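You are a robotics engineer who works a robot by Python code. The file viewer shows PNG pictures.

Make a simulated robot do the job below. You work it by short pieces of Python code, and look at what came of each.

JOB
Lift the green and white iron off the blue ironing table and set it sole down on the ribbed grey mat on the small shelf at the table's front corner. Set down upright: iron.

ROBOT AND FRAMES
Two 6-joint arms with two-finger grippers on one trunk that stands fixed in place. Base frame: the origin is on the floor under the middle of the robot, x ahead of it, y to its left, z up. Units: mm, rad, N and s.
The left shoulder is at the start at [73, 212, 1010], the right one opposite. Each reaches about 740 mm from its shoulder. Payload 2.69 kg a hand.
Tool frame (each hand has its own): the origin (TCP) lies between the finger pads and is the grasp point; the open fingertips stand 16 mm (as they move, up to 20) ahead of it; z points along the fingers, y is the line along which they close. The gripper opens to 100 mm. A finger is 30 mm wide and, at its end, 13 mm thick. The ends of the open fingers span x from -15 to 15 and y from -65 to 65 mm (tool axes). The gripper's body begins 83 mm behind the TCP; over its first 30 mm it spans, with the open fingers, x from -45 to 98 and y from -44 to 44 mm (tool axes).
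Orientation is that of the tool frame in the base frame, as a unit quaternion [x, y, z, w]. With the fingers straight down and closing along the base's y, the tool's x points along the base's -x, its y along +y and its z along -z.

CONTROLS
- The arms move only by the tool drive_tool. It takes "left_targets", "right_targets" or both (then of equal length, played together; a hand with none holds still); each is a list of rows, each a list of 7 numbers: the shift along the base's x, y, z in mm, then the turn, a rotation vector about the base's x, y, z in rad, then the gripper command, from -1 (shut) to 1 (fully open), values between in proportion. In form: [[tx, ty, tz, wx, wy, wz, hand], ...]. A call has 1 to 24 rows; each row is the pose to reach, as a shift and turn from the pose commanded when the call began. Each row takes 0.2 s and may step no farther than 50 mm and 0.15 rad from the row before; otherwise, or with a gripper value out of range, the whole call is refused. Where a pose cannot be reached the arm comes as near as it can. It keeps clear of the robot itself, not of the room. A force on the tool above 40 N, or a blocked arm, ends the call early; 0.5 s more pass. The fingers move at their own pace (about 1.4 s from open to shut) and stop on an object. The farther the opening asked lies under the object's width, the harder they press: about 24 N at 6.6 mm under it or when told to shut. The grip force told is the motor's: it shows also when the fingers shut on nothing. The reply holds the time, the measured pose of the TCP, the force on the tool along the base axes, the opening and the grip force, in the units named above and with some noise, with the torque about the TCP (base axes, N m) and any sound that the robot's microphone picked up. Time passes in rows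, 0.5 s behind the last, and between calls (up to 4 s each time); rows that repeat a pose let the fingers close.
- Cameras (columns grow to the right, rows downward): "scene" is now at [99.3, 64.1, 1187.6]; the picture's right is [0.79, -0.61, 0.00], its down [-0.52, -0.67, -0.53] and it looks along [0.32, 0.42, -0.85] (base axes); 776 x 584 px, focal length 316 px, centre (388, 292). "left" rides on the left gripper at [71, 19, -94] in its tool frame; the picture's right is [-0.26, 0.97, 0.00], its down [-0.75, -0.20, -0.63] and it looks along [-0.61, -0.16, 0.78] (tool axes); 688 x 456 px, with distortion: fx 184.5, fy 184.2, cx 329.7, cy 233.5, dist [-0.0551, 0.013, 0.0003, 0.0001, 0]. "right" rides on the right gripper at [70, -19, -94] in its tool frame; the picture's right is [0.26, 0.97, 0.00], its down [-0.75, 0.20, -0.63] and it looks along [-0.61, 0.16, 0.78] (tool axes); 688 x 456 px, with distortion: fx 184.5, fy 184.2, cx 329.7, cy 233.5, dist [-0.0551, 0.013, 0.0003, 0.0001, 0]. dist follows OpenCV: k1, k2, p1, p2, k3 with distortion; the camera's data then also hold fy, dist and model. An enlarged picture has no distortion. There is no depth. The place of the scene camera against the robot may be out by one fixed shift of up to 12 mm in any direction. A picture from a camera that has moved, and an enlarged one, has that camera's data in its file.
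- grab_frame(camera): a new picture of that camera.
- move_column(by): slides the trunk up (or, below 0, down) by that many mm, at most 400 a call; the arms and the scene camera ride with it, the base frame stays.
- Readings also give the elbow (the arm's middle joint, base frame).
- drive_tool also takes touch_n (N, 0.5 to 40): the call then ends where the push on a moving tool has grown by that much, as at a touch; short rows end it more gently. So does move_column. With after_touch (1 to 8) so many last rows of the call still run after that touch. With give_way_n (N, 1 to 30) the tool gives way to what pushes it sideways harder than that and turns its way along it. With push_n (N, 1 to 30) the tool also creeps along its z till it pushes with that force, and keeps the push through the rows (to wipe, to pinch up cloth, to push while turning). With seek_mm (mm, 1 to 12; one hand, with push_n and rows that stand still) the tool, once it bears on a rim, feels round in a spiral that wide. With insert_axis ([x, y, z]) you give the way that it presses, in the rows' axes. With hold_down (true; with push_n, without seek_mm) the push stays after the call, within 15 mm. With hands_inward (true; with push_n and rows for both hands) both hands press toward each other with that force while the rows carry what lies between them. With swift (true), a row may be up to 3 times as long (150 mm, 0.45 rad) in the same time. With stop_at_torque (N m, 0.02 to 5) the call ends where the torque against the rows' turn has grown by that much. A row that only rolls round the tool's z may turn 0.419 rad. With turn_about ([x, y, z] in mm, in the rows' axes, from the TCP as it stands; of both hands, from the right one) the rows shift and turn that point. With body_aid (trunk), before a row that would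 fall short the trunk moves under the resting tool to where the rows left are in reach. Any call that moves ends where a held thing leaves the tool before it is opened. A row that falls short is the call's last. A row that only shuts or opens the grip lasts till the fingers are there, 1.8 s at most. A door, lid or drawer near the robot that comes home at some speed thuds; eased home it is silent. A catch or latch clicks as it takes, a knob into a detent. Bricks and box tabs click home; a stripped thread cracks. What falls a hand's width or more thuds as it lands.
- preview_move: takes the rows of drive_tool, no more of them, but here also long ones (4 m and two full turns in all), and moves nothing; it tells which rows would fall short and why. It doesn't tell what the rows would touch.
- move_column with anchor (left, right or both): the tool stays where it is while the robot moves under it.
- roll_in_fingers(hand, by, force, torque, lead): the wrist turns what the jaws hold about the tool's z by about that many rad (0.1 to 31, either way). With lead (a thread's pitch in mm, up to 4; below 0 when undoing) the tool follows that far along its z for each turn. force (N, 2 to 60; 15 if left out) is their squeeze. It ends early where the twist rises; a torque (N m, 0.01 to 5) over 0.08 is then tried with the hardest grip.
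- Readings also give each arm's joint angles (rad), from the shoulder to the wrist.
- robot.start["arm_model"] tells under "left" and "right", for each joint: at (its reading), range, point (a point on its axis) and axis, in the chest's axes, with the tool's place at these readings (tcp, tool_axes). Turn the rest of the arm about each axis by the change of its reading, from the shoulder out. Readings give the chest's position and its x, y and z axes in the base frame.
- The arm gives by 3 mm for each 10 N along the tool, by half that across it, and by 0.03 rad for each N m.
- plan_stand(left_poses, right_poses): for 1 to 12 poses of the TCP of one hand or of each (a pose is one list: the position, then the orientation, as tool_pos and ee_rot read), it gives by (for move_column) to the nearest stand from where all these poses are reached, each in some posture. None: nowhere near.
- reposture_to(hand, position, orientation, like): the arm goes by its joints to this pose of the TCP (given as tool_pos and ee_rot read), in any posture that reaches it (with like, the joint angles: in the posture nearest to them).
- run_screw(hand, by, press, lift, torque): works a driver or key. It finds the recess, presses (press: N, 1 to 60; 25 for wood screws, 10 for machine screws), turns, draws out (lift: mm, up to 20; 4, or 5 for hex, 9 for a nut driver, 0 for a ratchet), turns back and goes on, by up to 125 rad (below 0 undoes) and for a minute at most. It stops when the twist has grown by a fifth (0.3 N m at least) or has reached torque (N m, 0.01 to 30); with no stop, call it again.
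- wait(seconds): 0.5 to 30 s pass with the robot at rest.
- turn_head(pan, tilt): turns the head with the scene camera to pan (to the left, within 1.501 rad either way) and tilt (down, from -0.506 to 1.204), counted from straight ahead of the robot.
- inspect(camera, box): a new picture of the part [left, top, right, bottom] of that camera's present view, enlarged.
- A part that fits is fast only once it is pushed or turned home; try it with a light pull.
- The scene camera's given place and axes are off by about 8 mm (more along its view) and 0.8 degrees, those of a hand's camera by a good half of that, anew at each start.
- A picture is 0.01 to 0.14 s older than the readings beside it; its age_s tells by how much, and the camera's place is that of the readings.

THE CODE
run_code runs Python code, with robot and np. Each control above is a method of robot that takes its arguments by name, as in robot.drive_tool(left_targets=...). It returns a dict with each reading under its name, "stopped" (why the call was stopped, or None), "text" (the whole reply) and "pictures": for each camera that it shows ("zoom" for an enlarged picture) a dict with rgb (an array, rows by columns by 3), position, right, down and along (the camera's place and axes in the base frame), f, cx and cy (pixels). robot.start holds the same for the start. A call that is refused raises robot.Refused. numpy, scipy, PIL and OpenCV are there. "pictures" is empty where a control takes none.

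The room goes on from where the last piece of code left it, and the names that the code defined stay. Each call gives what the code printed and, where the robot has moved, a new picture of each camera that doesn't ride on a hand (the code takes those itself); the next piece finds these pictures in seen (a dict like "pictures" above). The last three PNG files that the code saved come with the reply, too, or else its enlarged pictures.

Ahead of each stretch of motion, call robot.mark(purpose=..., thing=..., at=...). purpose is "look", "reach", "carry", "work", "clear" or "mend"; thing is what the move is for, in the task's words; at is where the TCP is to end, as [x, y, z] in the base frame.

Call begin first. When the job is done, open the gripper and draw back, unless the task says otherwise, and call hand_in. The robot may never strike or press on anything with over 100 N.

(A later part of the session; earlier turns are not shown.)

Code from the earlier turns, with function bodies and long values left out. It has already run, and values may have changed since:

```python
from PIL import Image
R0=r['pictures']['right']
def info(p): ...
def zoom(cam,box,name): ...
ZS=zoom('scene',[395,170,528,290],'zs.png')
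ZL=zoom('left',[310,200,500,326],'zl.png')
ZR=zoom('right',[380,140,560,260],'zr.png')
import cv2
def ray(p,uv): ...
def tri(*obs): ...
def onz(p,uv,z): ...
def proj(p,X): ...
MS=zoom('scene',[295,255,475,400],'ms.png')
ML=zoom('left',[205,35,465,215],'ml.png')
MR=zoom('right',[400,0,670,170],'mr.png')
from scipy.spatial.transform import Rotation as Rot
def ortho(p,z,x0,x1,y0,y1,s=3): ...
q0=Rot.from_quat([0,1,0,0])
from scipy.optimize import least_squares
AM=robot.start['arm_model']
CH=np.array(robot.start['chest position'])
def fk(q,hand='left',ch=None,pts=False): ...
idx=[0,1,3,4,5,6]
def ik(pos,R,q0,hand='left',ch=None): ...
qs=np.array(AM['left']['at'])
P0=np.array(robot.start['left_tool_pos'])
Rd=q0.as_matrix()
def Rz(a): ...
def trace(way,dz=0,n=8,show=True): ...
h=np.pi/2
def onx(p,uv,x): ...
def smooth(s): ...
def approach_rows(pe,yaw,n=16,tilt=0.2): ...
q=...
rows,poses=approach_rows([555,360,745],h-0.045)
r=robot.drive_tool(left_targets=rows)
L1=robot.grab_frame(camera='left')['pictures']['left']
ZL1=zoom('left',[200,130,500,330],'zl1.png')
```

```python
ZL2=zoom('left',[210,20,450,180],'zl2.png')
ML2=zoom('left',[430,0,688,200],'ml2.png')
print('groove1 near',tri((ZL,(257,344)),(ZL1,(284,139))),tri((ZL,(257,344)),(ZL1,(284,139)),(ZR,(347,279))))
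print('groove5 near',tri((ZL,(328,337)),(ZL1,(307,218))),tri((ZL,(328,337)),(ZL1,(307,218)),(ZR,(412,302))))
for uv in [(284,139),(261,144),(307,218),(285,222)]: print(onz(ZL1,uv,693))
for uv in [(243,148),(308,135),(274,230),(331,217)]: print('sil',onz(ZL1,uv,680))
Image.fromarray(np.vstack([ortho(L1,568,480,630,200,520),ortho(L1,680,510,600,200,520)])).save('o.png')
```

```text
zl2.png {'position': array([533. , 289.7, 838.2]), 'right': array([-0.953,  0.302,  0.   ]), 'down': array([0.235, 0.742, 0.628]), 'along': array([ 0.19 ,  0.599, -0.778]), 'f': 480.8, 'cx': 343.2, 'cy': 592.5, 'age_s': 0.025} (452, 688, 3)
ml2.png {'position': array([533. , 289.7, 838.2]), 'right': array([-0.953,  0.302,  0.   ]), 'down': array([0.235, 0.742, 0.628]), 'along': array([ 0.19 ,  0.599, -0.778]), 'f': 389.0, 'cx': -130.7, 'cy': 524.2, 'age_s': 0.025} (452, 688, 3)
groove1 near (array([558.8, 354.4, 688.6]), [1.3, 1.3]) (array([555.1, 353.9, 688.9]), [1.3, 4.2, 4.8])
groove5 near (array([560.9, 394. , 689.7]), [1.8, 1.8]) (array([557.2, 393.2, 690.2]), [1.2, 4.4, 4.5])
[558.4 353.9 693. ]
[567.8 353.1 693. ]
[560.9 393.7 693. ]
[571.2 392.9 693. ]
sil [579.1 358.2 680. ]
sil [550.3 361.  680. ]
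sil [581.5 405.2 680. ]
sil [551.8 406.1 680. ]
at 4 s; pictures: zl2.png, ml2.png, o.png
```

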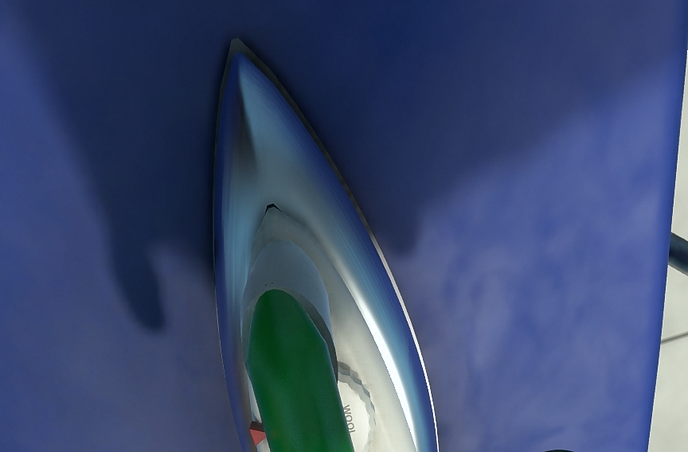

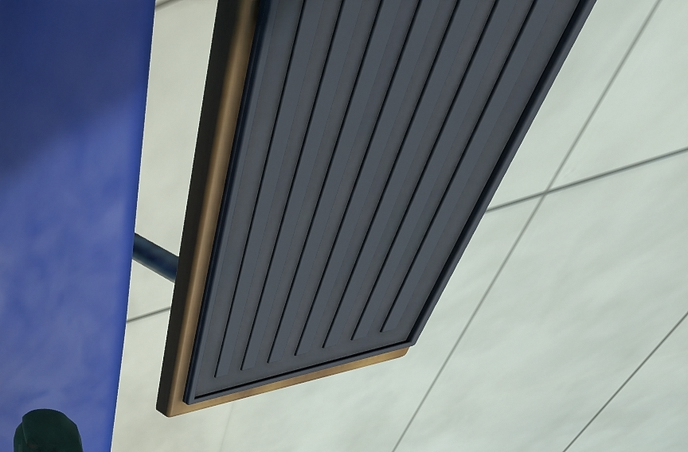

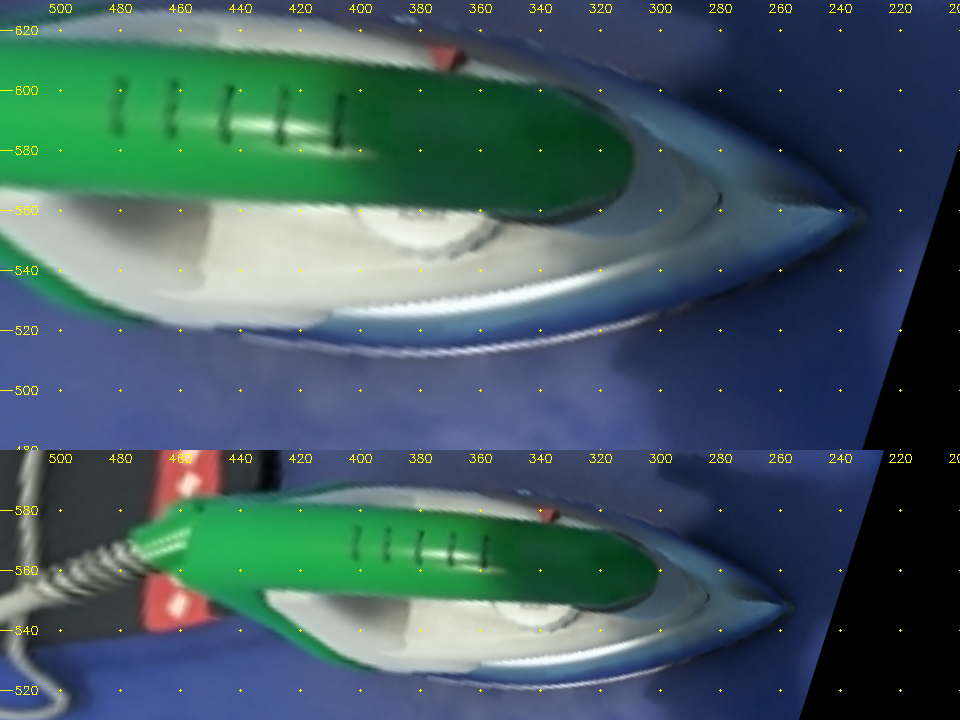

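```python
FA=zoom('left',[200,210,315,300],'fa.png')
FB=zoom('left',[360,172,475,262],'fb.png')
TP=np.array(r['left_tool_pos']);TR=Rot.from_quat(r['left_ee_rot']).as_matrix()
def bright(im,g=0.5): return (255*(im/255.)**g).astype('u1')
for F,sg,nm in ((FA,-1,'fa.png'),(FB,1,'fb.png')):
    im=np.clip(F['rgb'].astype(float)*3.5,0,255).astype('u1').copy()
    im=cv2.resize(im,None,fx=2,fy=2,interpolation=cv2.INTER_CUBIC)
    def pp(X): return tuple(int(round(v*2)) for v in proj(F,TP+TR@np.array(X)))
    cs=[[-15,50*sg,16],[15,50*sg,16],[15,65*sg,16],[-15,65*sg,16]]
    for i in range(4): cv2.line(im,pp(cs[i]),pp(cs[(i+1)%4]),(255,0,0),1)
    for xx in (-15,15): cv2.line(im,pp([xx,50*sg,16]),pp([xx,50*sg,-20]),(255,255,0),1)
    Image.fromarray(im).save(nm)
```

```text
fa.png {'position': array([533. , 289.7, 838.2]), 'right': array([-0.953,  0.302,  0.   ]), 'down': array([0.235, 0.742, 0.628]), 'along': array([ 0.19 ,  0.599, -0.778]), 'f': 898.8, 'cx': 705.8, 'cy': 117.7, 'age_s': 0.025} (452, 688, 3)
fb.png {'position': array([533. , 289.7, 838.2]), 'right': array([-0.953,  0.302,  0.   ]), 'down': array([0.235, 0.742, 0.628]), 'along': array([ 0.19 ,  0.599, -0.778]), 'f': 893.6, 'cx': -94.5, 'cy': 309.4, 'age_s': 0.025} (452, 688, 3)
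at 4 s; pictures: fa.png, fb.png
```

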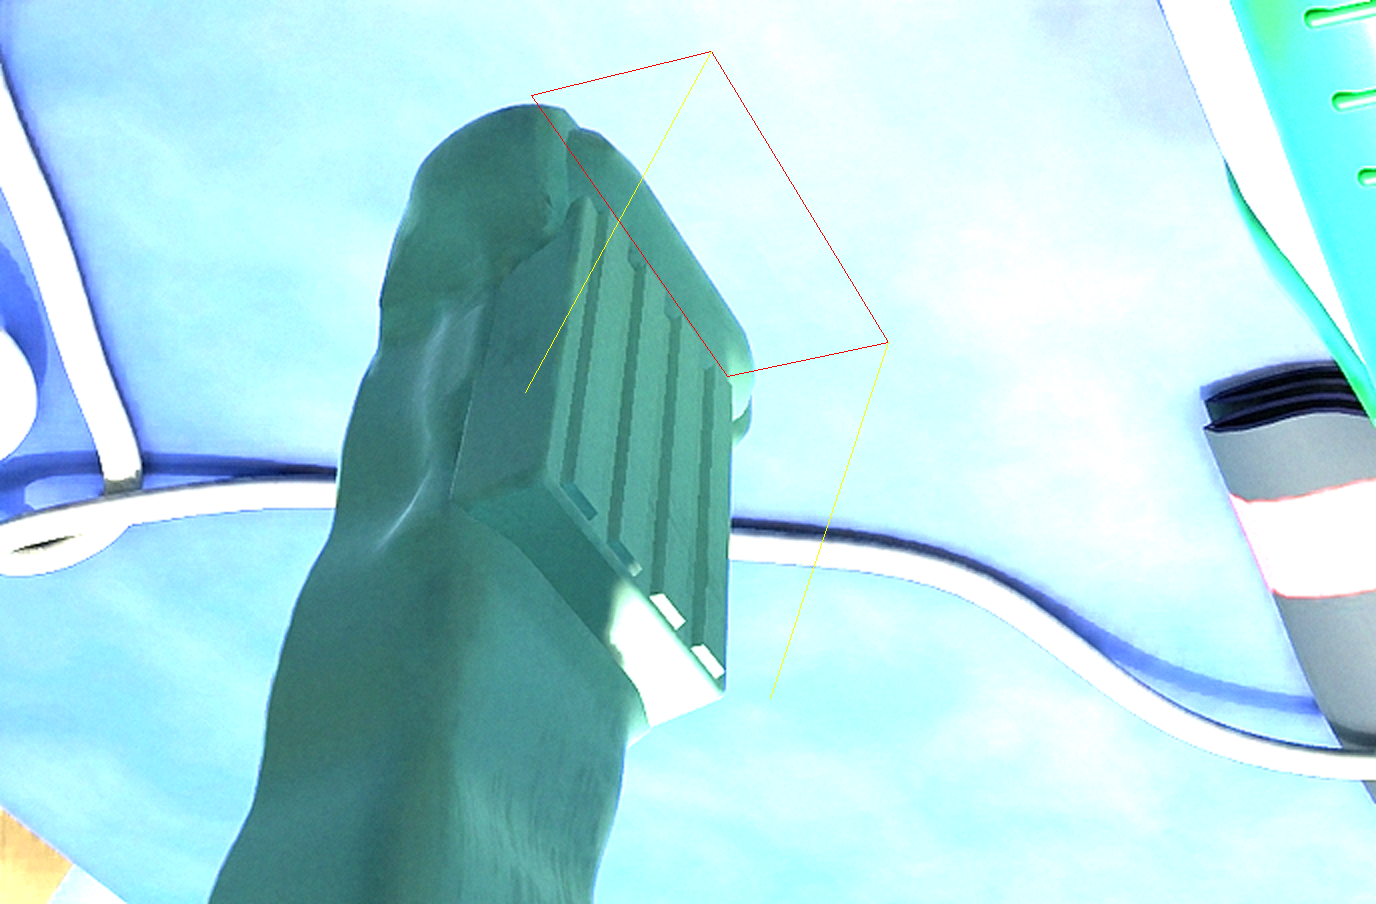

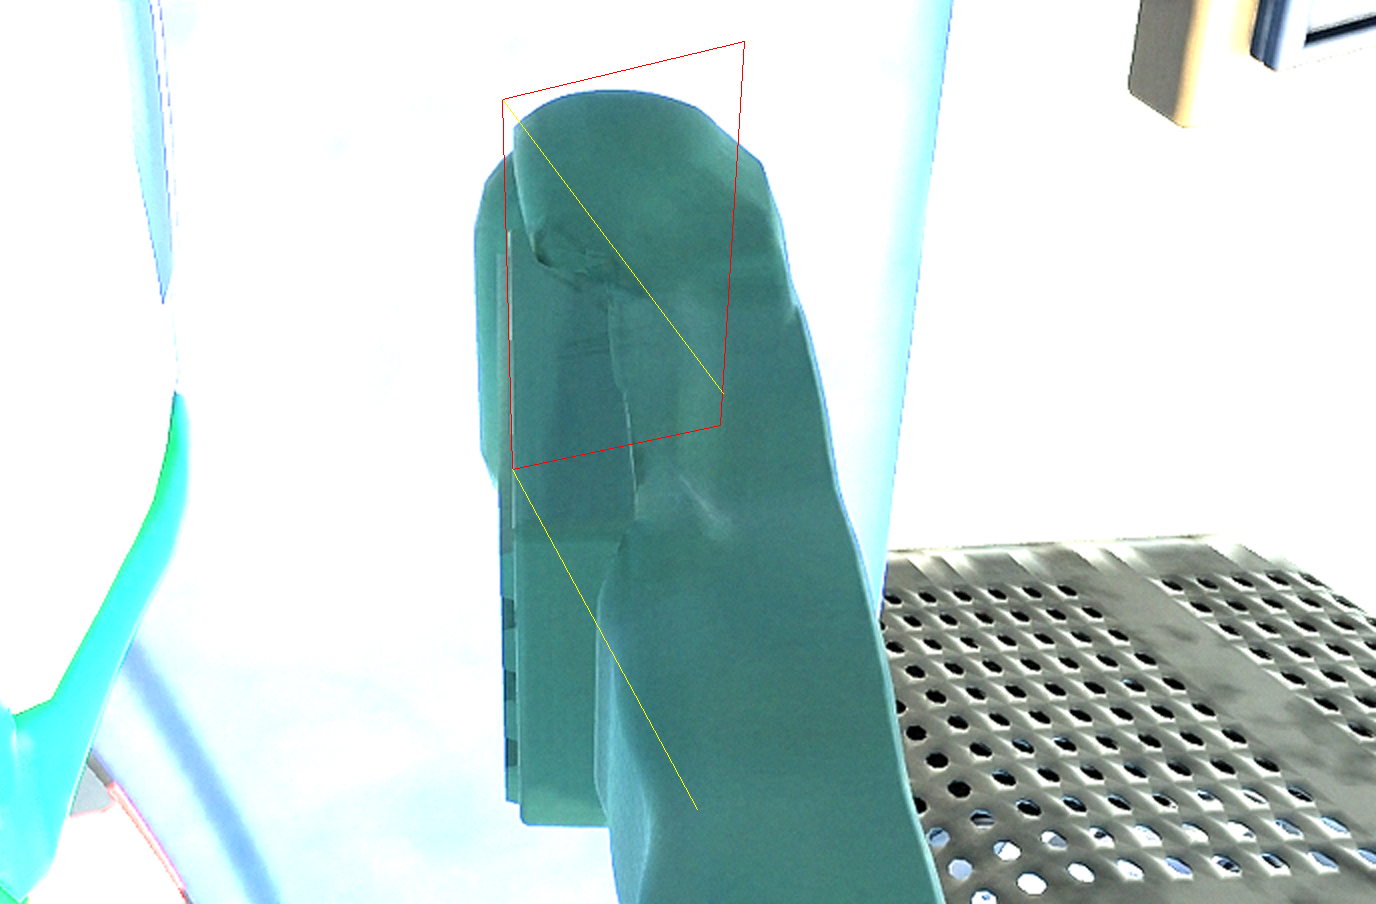

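```python
FC=zoom('left',[160,300,490,410],'fc.png')
Image.fromarray(np.clip(FC['rgb']*2.5,0,255).astype('u1')).resize((1376,904),Image.BICUBIC).save('fc.png')
RA=zoom('right',[165,162,280,262],'ra.png')
RB=zoom('right',[355,205,470,295],'rb.png')
for F,nm in ((RA,'ra.png'),(RB,'rb.png')):
    Image.fromarray(np.clip(F['rgb']*2.0,0,255).astype('u1')).resize((1376,904),Image.BICUBIC).save(nm)
```

```text
fc.png {'position': array([533. , 289.7, 838.2]), 'right': array([-0.953,  0.302,  0.   ]), 'down': array([0.235, 0.742, 0.628]), 'along': array([ 0.19 ,  0.599, -0.778]), 'f': 362.6, 'cx': 353.9, 'cy': -24.1, 'age_s': 0.025} (452, 688, 3)
ra.png {'position': array([450.8,  64.1, 956. ]), 'right': array([-0.258,  0.966, -0.003]), 'down': array([0.751, 0.202, 0.628]), 'along': array([ 0.608,  0.16 , -0.778]), 'f': 797.6, 'cx': 824.1, 'cy': 324.0, 'age_s': 0.024} (452, 688, 3)
rb.png {'position': array([450.8,  64.1, 956. ]), 'right': array([-0.258,  0.966, -0.003]), 'down': array([0.751, 0.202, 0.628]), 'along': array([ 0.608,  0.16 , -0.778]), 'f': 895.4, 'cx': -69.8, 'cy': 143.0, 'age_s': 0.024} (452, 688, 3)
at 4 s; pictures: fc.png, ra.png, rb.png
```

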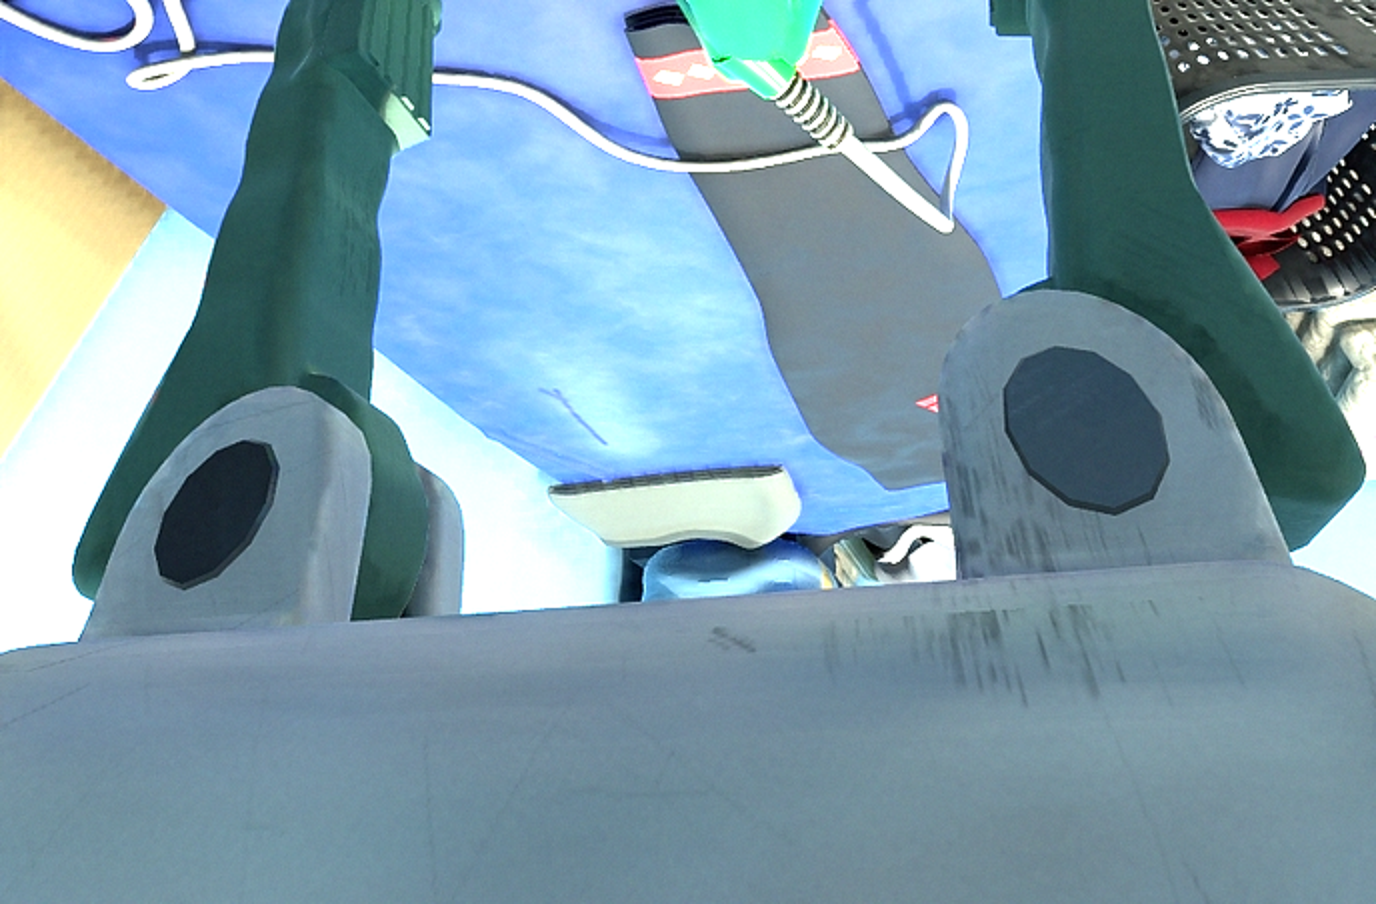

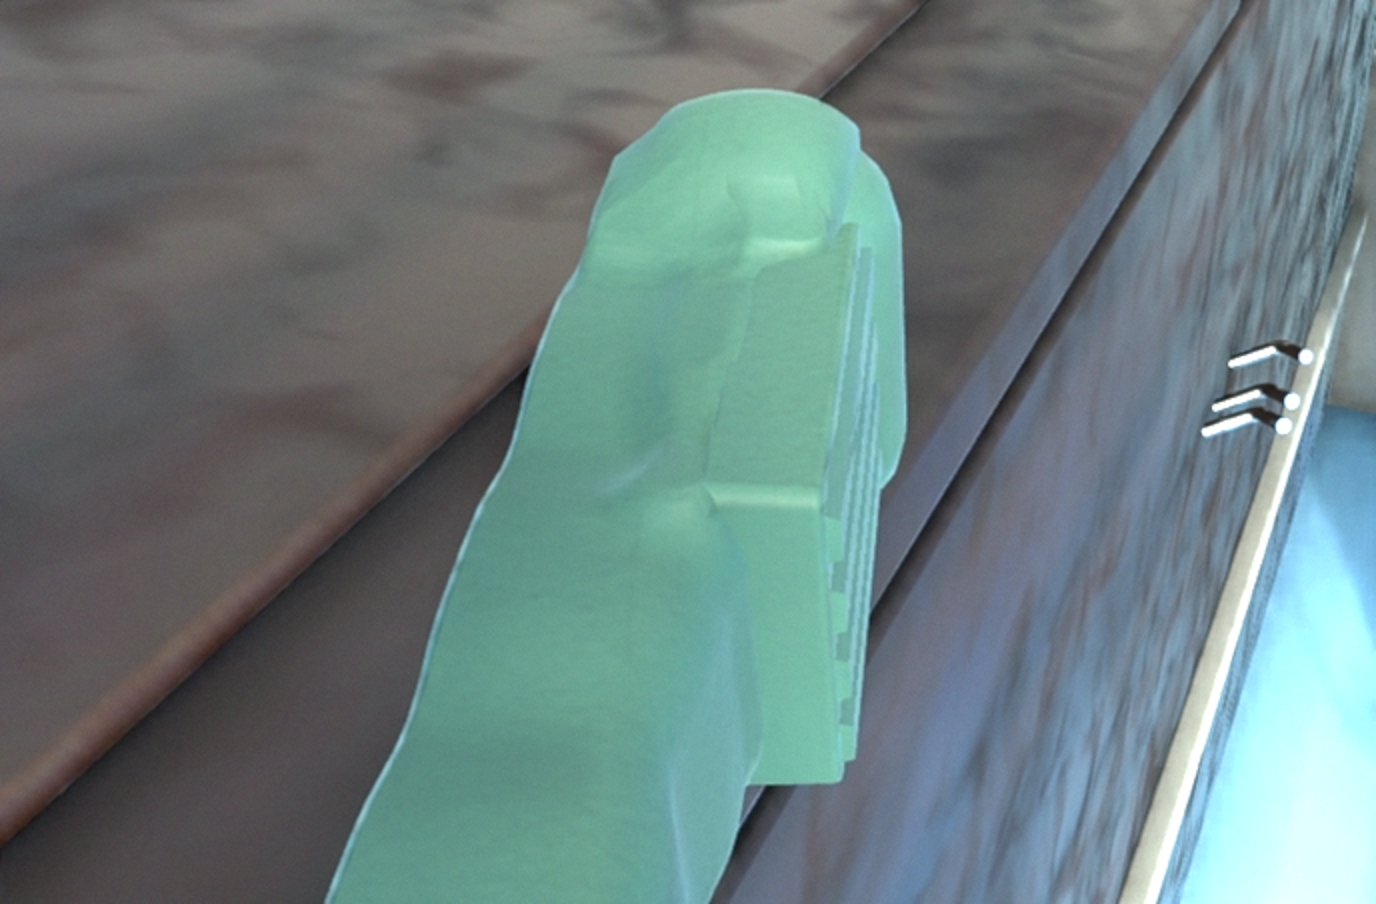

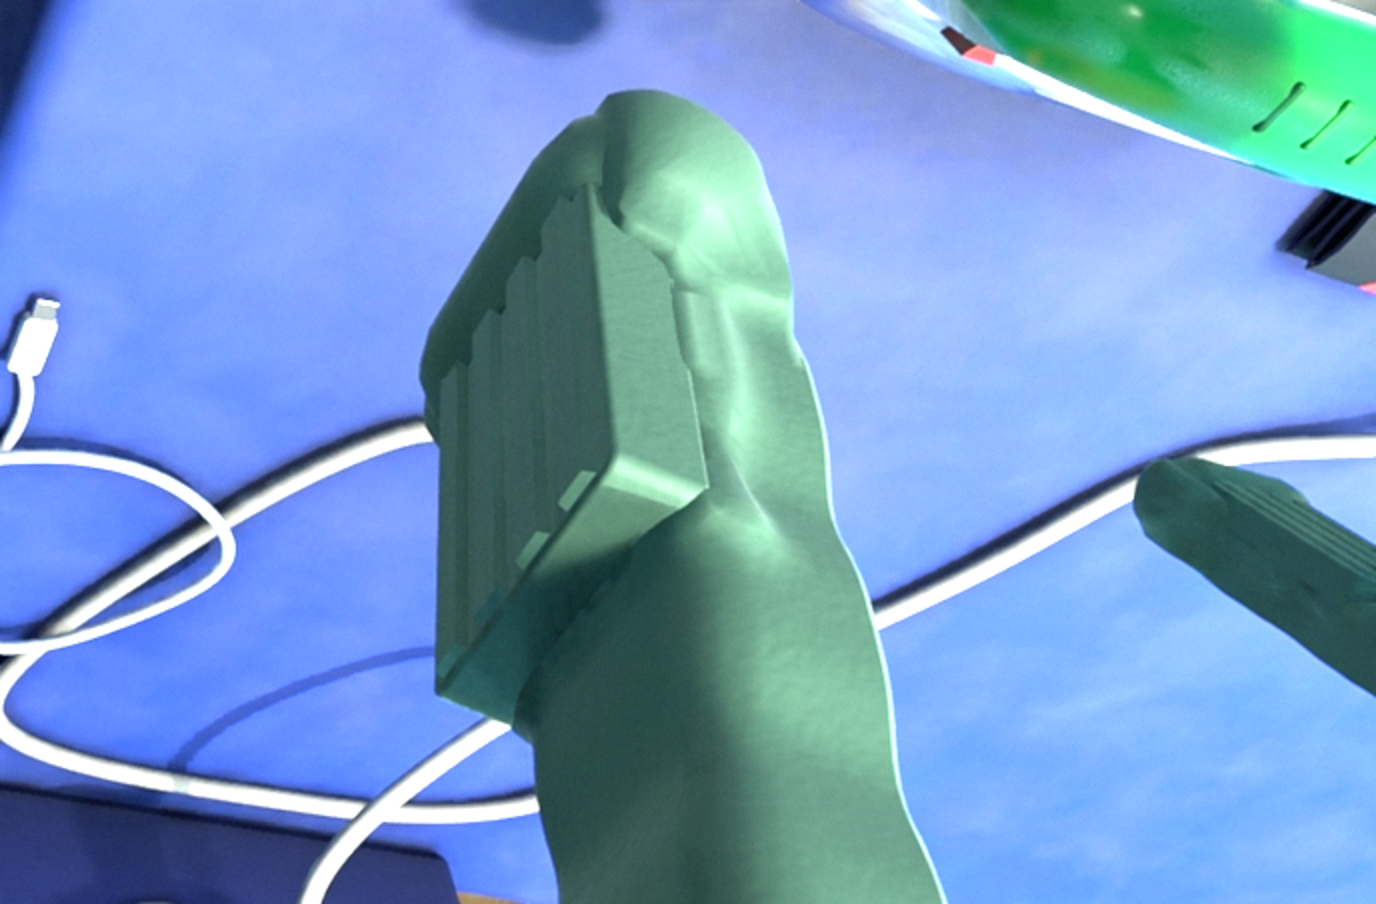

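```python
TPr=np.array(r['right_tool_pos']);TRr=Rot.from_quat(r['right_ee_rot']).as_matrix()
def corr(p,c):
    A=np.stack([p['right'],p['down'],p['along']],1); B=A@Rot.from_rotvec(c[3:]).as_matrix()
    d=dict(p); d['position']=p['position']+A@c[:3]; d['right'],d['down'],d['along']=B.T; return d
W={ 'tip':[('s',ZS,(547,544)),('l',ZL,(49,217)),('r',ZR,(44,119)),('l',ZL2,(236,39))],
 'apex':[('r',ZR,(136,166)),('l',ZL,(117,243)),('s',ZS,(490,442)),('l',ZL2,(271,204))],
 'g1n':[('s',ZS,(416,216)),('l',ZL,(257,344)),('r',ZR,(347,279)),('l',ZL1,(284,139))],
 'g5n':[('s',ZS,(357,164)),('l',ZL,(328,337)),('r',ZR,(412,302)),('l',ZL1,(307,218))],
 'g1f':[('s',ZS,(433,207)),('r',ZR,(331,295)),('l',ZL1,(261,144))],
 'g5f':[('s',ZS,(375,155)),('r',ZR,(395,317)),('l',ZL1,(285,222))],
 'wool':[('s',ZS,(376,306)),('l',ZL,(239,256)),('r',ZR,(295,212)),('l',ZL1,(301,91))],
 'bootend':[('s',ZS,(192,68)),('l',ZL,(530,291)),('r',ZR,(592,321)),('l',ZL1,(371,338))],
 'A':[('s',MS,(415,526)),('l',ML,(99,212))],
 'B':[('s',MS,(121,157)),('l',ML,(555,56)),('l',ML2,(415,345))],
 'C':[('s',MS,(308,41)),('l',ML,(543,316)),('r',MR,(455,226)),('l',ML2,(189,404))],
 'D':[('s',MS,(613,365)),('l',ML,(195,402)),('r',MR,(94,65))],
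 'ribD':[('s',MS,(572,364)),('l',ML,(203,381)),('r',MR,(138,33))],
 'ribC':[('s',MS,(304,69)),('l',ML,(521,298)),('r',MR,(461,189)),('l',ML2,(216,377))],
 'ribA':[('s',MS,(418,483)),('l',ML,(137,231))],
 'ribB':[('s',MS,(157,161)),('l',ML,(524,106))],
}
names=list(W)
H=lambda u,v:(u/2,v/2)
# finger features: (cam, pic, uv, sx, sy)
Fp={'rear':[('l',FA,H(548,472),1,-1),('l',FA,H(724,692),-1,-1),('l',FB,H(520,530),1,1),('l',FB,H(522,824),-1,1),('r',RA,H(820,497),1,-1),('r',RA,H(840,781),-1,-1),('r',RB,H(612,460),1,1),('r',RB,H(438,694),-1,1)],
'rib':[('l',FA,H(578,501),1,-1),('l',FA,H(707,661),-1,-1),('l',FB,H(507,575),1,1),('l',FB,H(511,783),-1,1),('r',RA,H(833,540),1,-1),('r',RA,H(848,742),-1,-1),('r',RB,H(577,490),1,1),('r',RB,H(452,660),-1,1)],
'front':[('l',FA,H(588,198),1,-1),('l',FB,H(510,230),1,1),('r',RA,H(852,224),1,-1),('r',RB,H(590,185),1,1)],
'disc':[('l',FC,H(215,514),1,-1),('l',FC,H(1086,430),1,1),('r',R0,(195,350),1,-1),('r',R0,(433,368),1,1)]}
fn=list(Fp)
def bundle():
    names=list(W)
    x0=np.r_[np.zeros(18),np.concatenate([tri(*[(p,uv) for c,p,uv in W[n]])[0] for n in names]),[11,45,-15,8,45,-14,11,52,5,15,25,-70]]
    def res(x):
        C={'s':x[0:6],'l':x[6:12],'r':x[12:18]}; out=[x[0:3]/7,x[3:6]/0.01,x[6:9]/3,x[9:12]/0.006,x[12:15]/3,x[15:18]/0.006]
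        for i,n in enumerate(names):
            X=x[18+3*i:21+3*i]
            for c,p,uv in W[n]: out.append((proj(corr(p,C[c]),X)-uv)/p['f']/0.003)
        k=18+3*len(names)
        for i,n in enumerate(fn):
            X=x[k+3*i:k+3*i+3]
            for c,p,uv,sx,sy in Fp[n]:
                Xw=(TP+TR@(X*[sx,sy,1])) if c=='l' else (TPr+TRr@(X*[sx,sy,1]))
                out.append((proj(corr(p,C[c]),Xw)-uv)/p['f']/0.005)
        return np.concatenate(out)
    s=least_squares(res,x0,loss='soft_l1',x_scale='jac'); x=s.x
    C={'s':x[0:6],'l':x[6:12],'r':x[12:18]}; print(C,'rms',np.sqrt(np.mean(s.fun**2)),np.abs(s.fun).max())
    X={n:x[18+3*i:21+3*i] for i,n in enumerate(names)}
    for n in names: print(n,X[n].round(1))
    print(dict(zip(fn,x[18+3*len(names):].reshape(-1,3).round(1))))
    return C,X
C,X=bundle()
Image.fromarray(np.vstack([ortho(corr(L1,C['l']),X['tip'][2],480,630,200,520),ortho(corr(ZL1,C['l']),X['g1n'][2]-11,510,600,200,520),ortho(corr(ZR,C['r']),X['tip'][2],480,630,200,520)])).save('o.png')
```

```text
{'s': array([ 0.685,  0.794, -7.093,  0.001,  0.005,  0.012]), 'l': array([ 5.201,  0.855,  0.049,  0.008, -0.   , -0.001]), 'r': array([ 2.26 ,  0.875,  3.38 , -0.005,  0.002,  0.006])} rms 0.4172584712159463 1.7335317545289213
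tip [551.9 231.2 565.8]
apex [554.9 281.4 597.4]
g1n [554.4 357.3 687.9]
g5n [556.8 397.3 688.9]
g1f [564.2 356.5 687.7]
g5f [567.3 397.  688.3]
wool [547.2 359.3 631. ]
bootend [545.5 501.4 685. ]
A [207.7 191.5 568.7]
B [207.8 463.1 566. ]
C [342.2 461.4 568.3]
D [341.9 191.8 567.6]
ribD [326.5 206.9 569.2]
ribC [327.1 447.  566.4]
ribA [222.9 207.8 565.6]
ribB [224.  448.3 563.9]
{'rear': array([ 10.6,  43.9, -23.9]), 'rib': array([  7.6,  43.5, -23.6]), 'front': array([11.1, 52.1,  3.9]), 'disc': array([ 11.2,  33.3, -78.6])}
at 4 s; pictures: o.png
```

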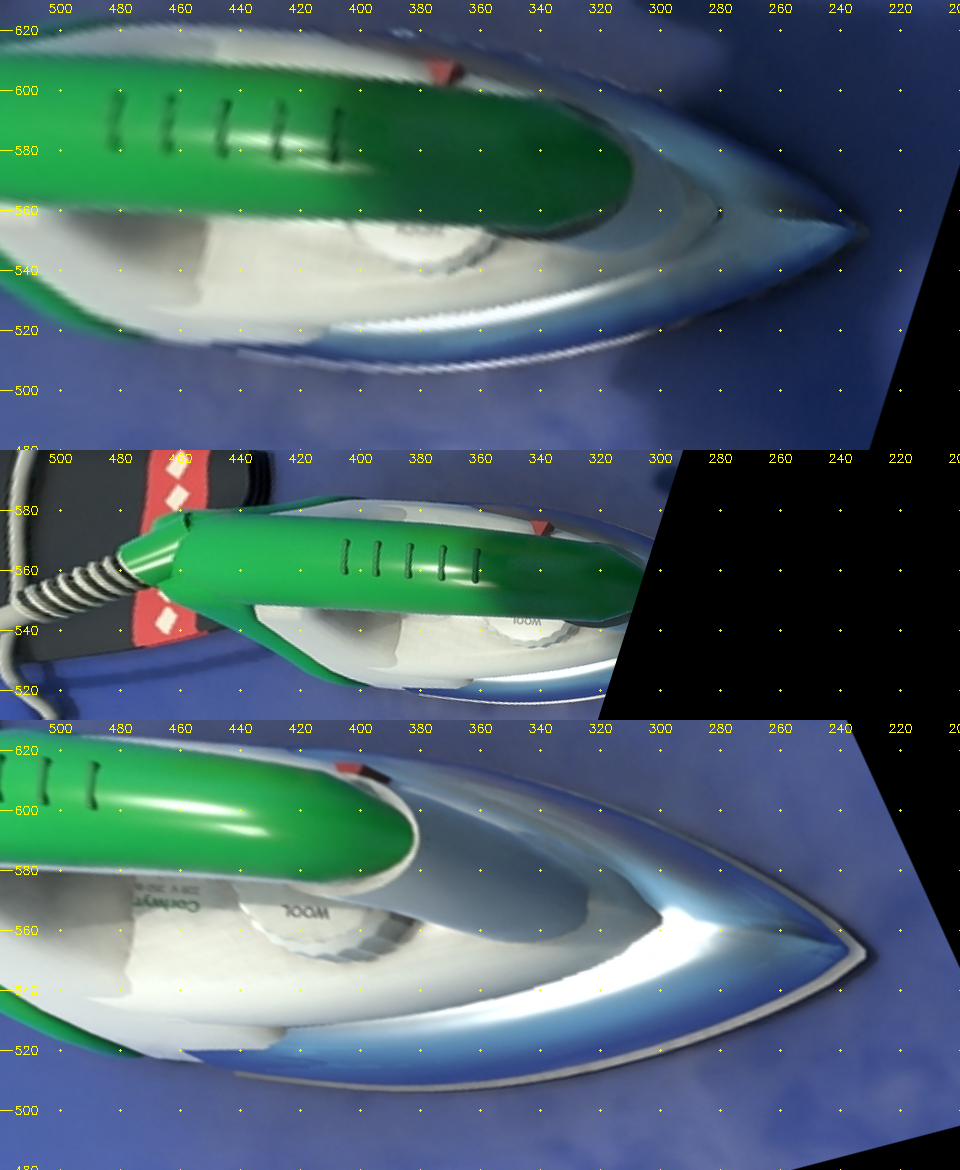

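```python
def state(r): return np.array(r['left_tool_pos']),Rot.from_quat(r['left_ee_rot']).as_matrix()
def brief(r): print({k:r.get(k) for k in ('stopped','clock','left_tool_pos','left_ee_rot','left_wrist_force','left_ft_torque','left_opening','left_gripper_force','left_joint angles','chest position')})
p,R=state(r)
G=np.array([560,367,670]); RG=Rz(h-0.061)@Rd
d=G-p; w=Rot.from_matrix(RG@R.T).as_rotvec(); print(d,w)
rows=[]
n=7
for k in range(1,n+1):
    t=k/n; s=smooth(t); sx=smooth(min(1,t*1.6))
    rows.append([d[0]*sx,d[1]*sx,d[2]*s,0,0,w[2]*sx,1-0.8*s])
rows.append(rows[-1][:6]+[-1]); 
rows=[[float(v) for v in x] for x in rows]
print(robot.preview_move(left_targets=rows)['text'])
robot.mark(purpose='reach',thing='green and white iron',at=G.tolist())
r=robot.drive_tool(left_targets=rows); print(r['text']); rG=r
L2=robot.grab_frame(camera='left')['pictures']['left']; Image.fromarray(L2['rgb']).save('l2.png')
ZS2=zoom('scene',[395,170,528,290],'zs2.png')
ZR2=zoom('right',[380,140,560,260],'zr2.png')
```

```text
[  5.2   6.4 -72.5] [ 0.001  0.001 -0.016]
every row is in reach
clock: 6.8
left_tool_pos: [559.7, 367.1, 670.3]
left_ee_rot: [-0.687, 0.727, 0.002, -0.002]
left_wrist_force: [-1.0, 0.2, 0.6]
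left_ft_torque: [0.02, 0.02, 0.02]
left_opening: 26.8
left_gripper_force: 24.2
left_joint angles: [0.969, 0.614, 0.0, 0.407, -2.677, 1.499, -1.957]
left_elbow: [329.1, 334.2, 916.5]
right_tool_pos: [520.1, 80.6, 860.1]
right_ee_rot: [0.001, 1.0, 0.0, 0.0]
right_wrist_force: [-0.7, -0.7, 0.1]
right_ft_torque: [0.0, 0.01, -0.01]
right_opening: 99.8
right_gripper_force: 0.0
right_joint angles: [1.564, -0.141, 0.0, 0.475, -2.859, 1.895, -2.59]
right_elbow: [351.9, -83.8, 1012.4]
left joints allow a turn about the tool's z of: [1.047, -4.887]
trunk travel left (down, up): [-568.0, 372.0]
chest position: [-1.0, -0.8, 1010.3]
chest axes: [[1.0, 0.0, -0.0001], [0.0, 1.0, -0.0001], [0.0001, 0.0001, 1.0]]
head pan, tilt: [0.915, 1.016]
zs2.png {'position': array([  99.2,   64. , 1187.6]), 'right': array([ 0.793, -0.61 ,  0.   ]), 'down': array([-0.518, -0.674, -0.527]), 'along': array([ 0.321,  0.418, -0.85 ]), 'f': 1539.9, 'cx': 30.3, 'cy': 593.7, 'age_s': 0.046} (584, 776, 3)
zr2.png {'position': array([450.8,  64. , 956.1]), 'right': array([-0.258,  0.966, -0.002]), 'down': array([0.751, 0.202, 0.629]), 'along': array([ 0.608,  0.16 , -0.778]), 'f': 653.8, 'cx': -179.1, 'cy': 352.8, 'age_s': 0.037} (452, 688, 3)
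at 7 s; pictures: scene, l2.png, zs2.png, zr2.png
```

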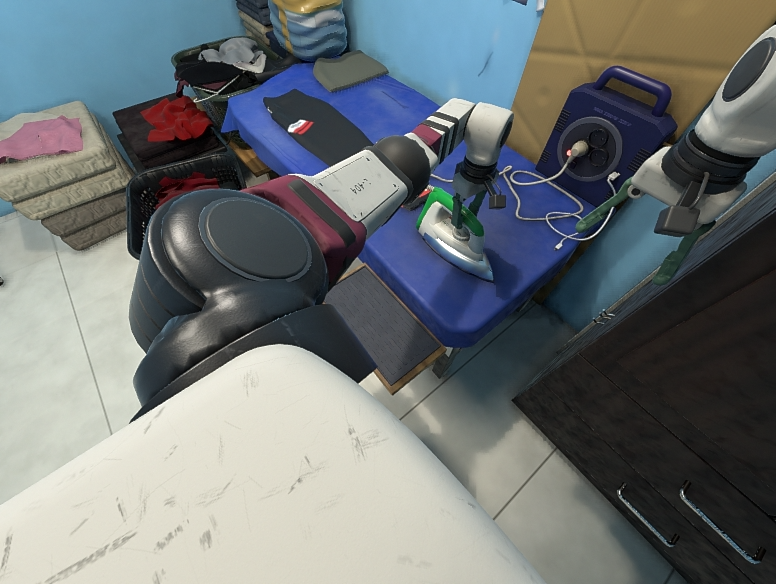

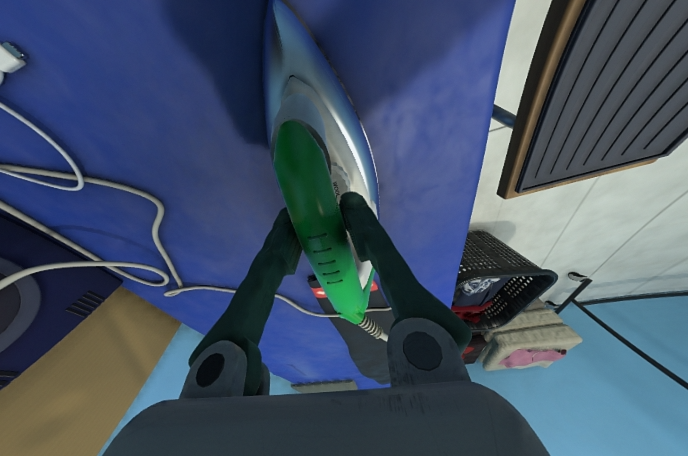

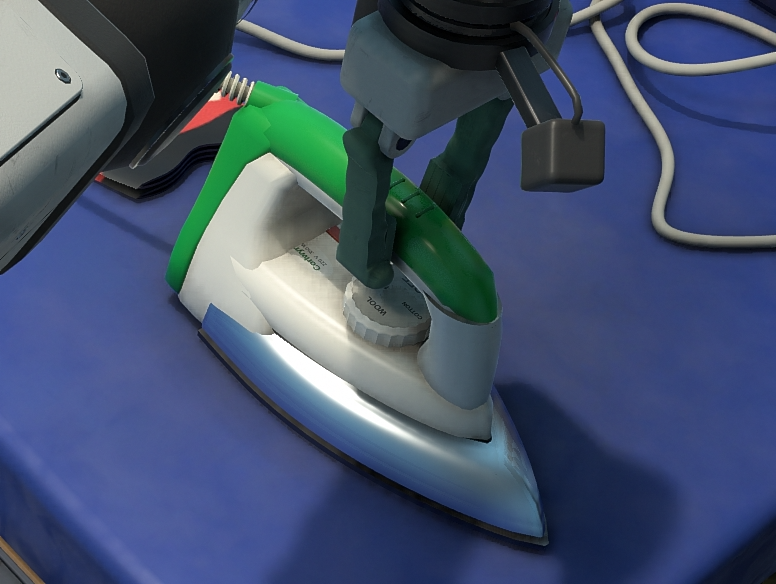

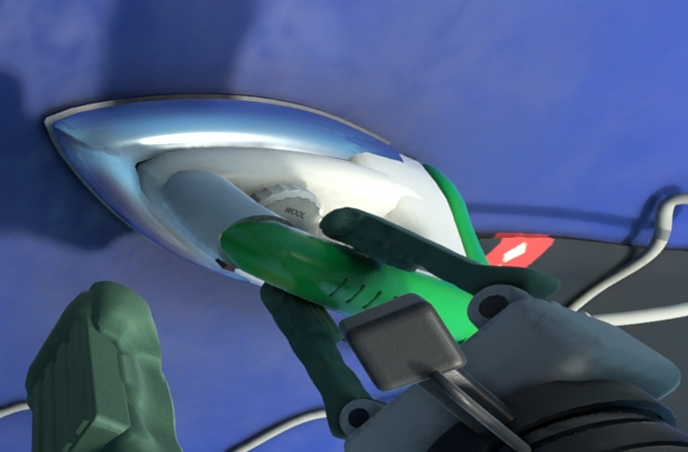

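```python
robot.mark(purpose='carry',thing='green and white iron',at=[275,342,672])
rows=[[0,0,float(48*smooth(k/6)),0,0,0,-1] for k in range(1,7)]
r=robot.drive_tool(left_targets=rows); brief(r); rL=r
L3=robot.grab_frame(camera='left')['pictures']['left']; Image.fromarray(L3['rgb']).save('l3.png')
ZS3=zoom('scene',[380,120,640,315],'zs3.png')
ZR3=zoom('right',[370,130,620,300],'zr3.png')
```

```text
{'stopped': None, 'clock': 9.1, 'left_tool_pos': [559.4, 366.9, 719.1], 'left_ee_rot': [-0.685, 0.728, 0.0, -0.001], 'left_wrist_force': [0.7, 0.3, -7.7], 'left_ft_torque': [-0.14, -0.02, -0.02], 'left_opening': 26.8, 'left_gripper_force': 23.9, 'left_joint angles': [0.948, 0.661, 0.0, 0.641, -2.644, 1.702, -1.892], 'chest position': [1.2, 1.2, 1009.9]}
zs3.png {'position': array([ 100.8,   65.1, 1187.4]), 'right': array([ 0.793, -0.61 , -0.001]), 'down': array([-0.519, -0.674, -0.525]), 'along': array([ 0.32 ,  0.417, -0.851]), 'f': 944.4, 'cx': 23.9, 'cy': 514.4, 'age_s': 0.036} (584, 776, 3)
zr3.png {'position': array([451.2,  64.2, 954.8]), 'right': array([-0.259,  0.966, -0.002]), 'down': array([0.752, 0.202, 0.627]), 'along': array([ 0.606,  0.161, -0.779]), 'f': 466.3, 'cx': -94.5, 'cy': 275.4, 'age_s': 0.027} (452, 688, 3)
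at 9 s; pictures: scene, l3.png, zs3.png, zr3.png
```

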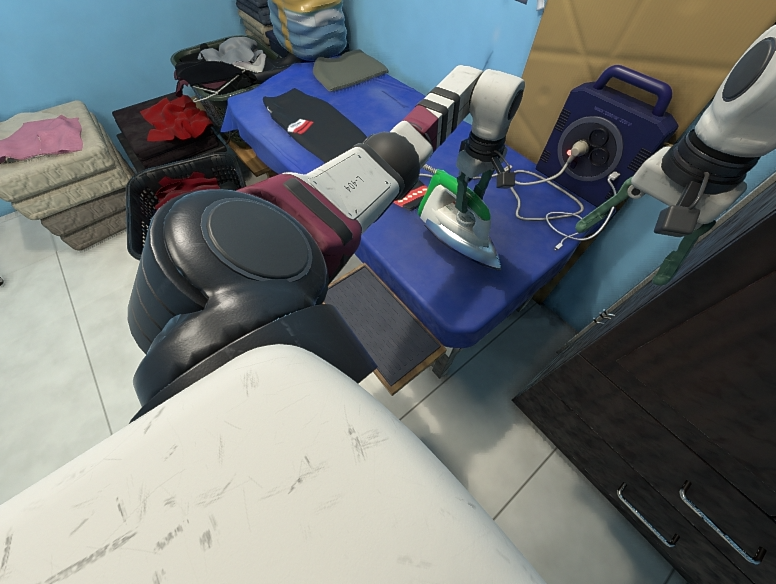

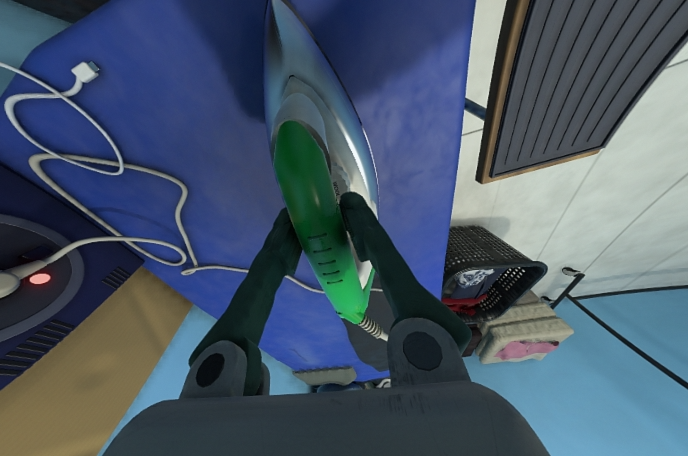

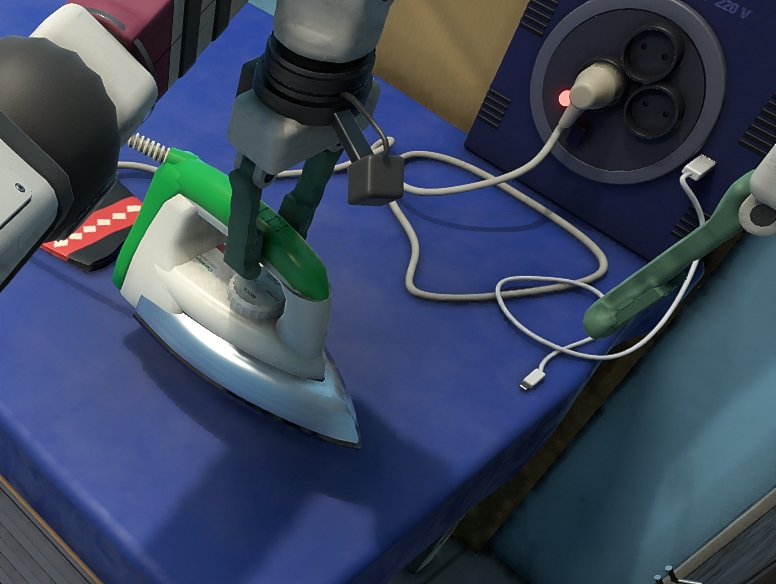

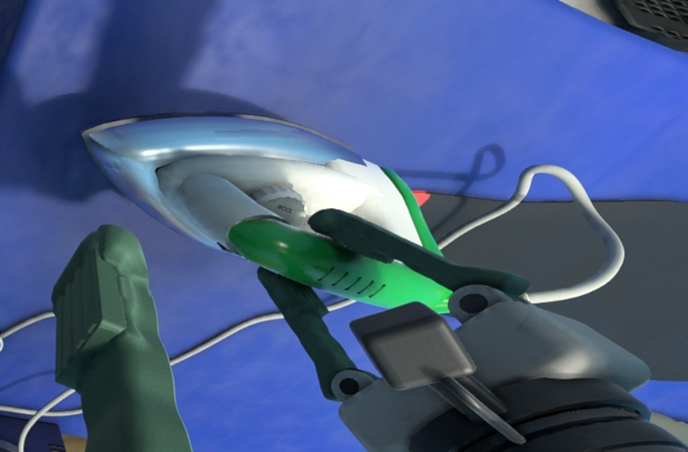

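```python
cs=lambda p:corr(p,C['s']); cl=lambda p:corr(p,C['l']); cr=lambda p:corr(p,C['r'])
print('heel corner',tri((cs(ZS),(178,294)),(cr(ZR),(424,164))), onx(cs(ZS),(178,294),517), onx(cs(ZS),(166,280),517), onx(cs(ZS),(196,319),516))
print('sole rear corner',onz(cs(ZS),(199,329),565.8),onz(cr(ZR),(391,142),565.8))
print('tip now',tri((cs(ZS3),(361,445)),(cr(ZR3),(81,132))))
p,R=state(rL)
T=np.array([275,348,695]); d=T-p
RT=Rz(h)@Rd; w=Rot.from_matrix(RT@R.T).as_rotvec(); print(d,w)
n=16; rows=[]
for k in range(1,n+1):
    t=k/n; s=smooth(t); sz=smooth(max(0,(t-0.68)/0.32))
    rows.append([float(v) for v in (d[0]*s,d[1]*s,d[2]*sz,0,0,w[2]*s,-1)])
q=np.array(rL['left_joint angles'])
for x in rows:
    q,e=ik(p+x[:3],Rz(x[5])@R,q); print((p+x[:3]).round(),q)
print(robot.preview_move(left_targets=rows)['text'])
```

```text
heel corner (array([516.3, 464.3, 573.1]), [0.9, 0.9]) [517.  464.8 570.9] [517.  475.  573.3] [516.  448.4 566. ]
sole rear corner [512.7 442.1 565.8] [511.7 442.2 565.8]
tip now (array([551.7, 230.3, 619.4]), [2.1, 2.1])
[-284.4  -18.9  -24.1] [ 0.001 -0.001  0.061]
[556. 367. 719.] [ 0.936  0.666  0.     0.653 -2.637  1.704 -1.893]
[547. 366. 719.] [ 0.884  0.676  0.     0.753 -2.611  1.747 -1.861]
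[533. 365. 719.] [ 0.815  0.692  0.     0.883 -2.574  1.799 -1.816]
[515. 364. 719.] [ 0.738  0.714  0.     1.024 -2.526  1.851 -1.762]
[493. 363. 719.] [ 0.657  0.741  0.     1.166 -2.468  1.895 -1.7  ]
[469. 361. 719.] [ 0.574  0.775  0.     1.304 -2.404  1.928 -1.632]
[444. 359. 719.] [ 0.49   0.813  0.     1.436 -2.334  1.947 -1.559]
[417. 357. 719.] [ 0.406  0.858  0.     1.559 -2.261  1.952 -1.484]
[391. 356. 719.] [ 0.322  0.907  0.     1.673 -2.188  1.94  -1.409]
[365. 354. 719.] [ 0.24   0.961  0.     1.777 -2.12   1.914 -1.337]
[341. 352. 719.] [ 0.16   1.017  0.     1.868 -2.058  1.873 -1.272]
[319. 351. 716.] [ 0.081  1.067  0.     1.943 -2.016  1.821 -1.221]
[301. 350. 710.] [ 0.007  1.102  0.     1.999 -1.998  1.766 -1.187]
[287. 349. 703.] [-0.055  1.122  0.     2.037 -1.997  1.72  -1.167]
[278. 348. 697.] [-0.096  1.129  0.     2.059 -2.003  1.69  -1.159]
[275. 348. 695.] [-0.111  1.131  0.     2.065 -2.007  1.679 -1.157]
every row is in reach
at 9 s; pictures: scene
```

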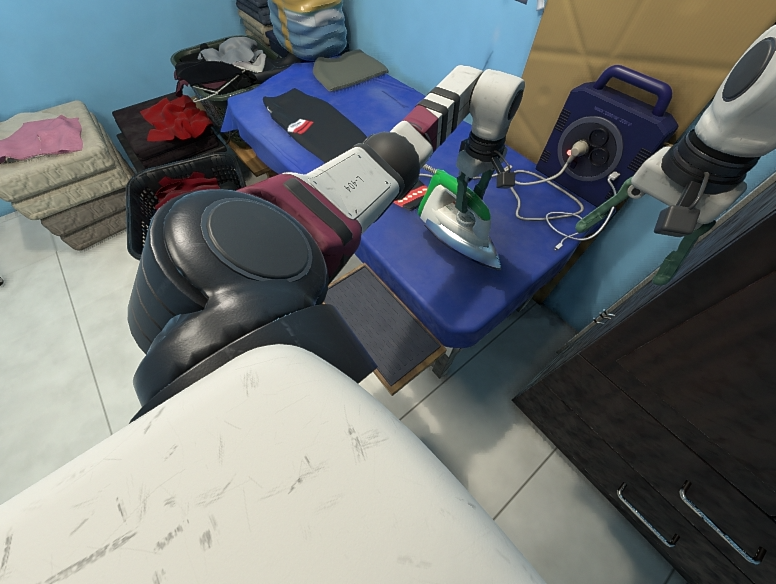

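```python
T=np.array([275,343,696]); d=T-p
rows=[]
for k in range(1,n+1):
    t=k/n; s=smooth(t); sz=smooth(max(0,(t-0.68)/0.32))
    rows.append([float(v) for v in (d[0]*s,d[1]*s,d[2]*sz,0,0,w[2]*s,-1)])
robot.mark(purpose='carry',thing='green and white iron',at=[275,343,674])
r=robot.drive_tool(left_targets=rows); brief(r); rC=r
L4=robot.grab_frame(camera='left')['pictures']['left']; Image.fromarray(L4['rgb']).resize((1376,912),Image.BICUBIC).save('l4.png')
ZS4=zoom('scene',[290,230,510,400],'zs4.png')
ZR4=zoom('right',[380,0,688,260],'zr4.png')
```

```text
{'stopped': None, 'clock': 13.5, 'left_tool_pos': [274.6, 345.4, 695.9], 'left_ee_rot': [0.708, -0.706, 0.0, 0.002], 'left_wrist_force': [-0.3, -0.1, -8.6], 'left_ft_torque': [-0.1, -0.03, -0.11], 'left_opening': 26.8, 'left_gripper_force': 24.5, 'left_joint angles': [-0.105, 1.122, 0.0, 2.089, -2.011, 1.698, -1.134], 'chest position': [0.9, 1.4, 1009.5]}
zs4.png {'position': array([ 100. ,   65.1, 1187.5]), 'right': array([ 0.793, -0.61 ,  0.   ]), 'down': array([-0.519, -0.674, -0.526]), 'along': array([ 0.321,  0.417, -0.851]), 'f': 1087.0, 'cx': 346.8, 'cy': 213.0, 'age_s': 0.046} (584, 776, 3)
zr4.png {'position': array([450.8,  65.6, 955.7]), 'right': array([-0.257,  0.966, -0.001]), 'down': array([0.752, 0.201, 0.628]), 'along': array([ 0.607,  0.161, -0.778]), 'f': 302.0, 'cx': 52.5, 'cy': 406.6, 'age_s': 0.038} (452, 688, 3)
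at 13 s; pictures: scene, l4.png, zs4.png, zr4.png
```

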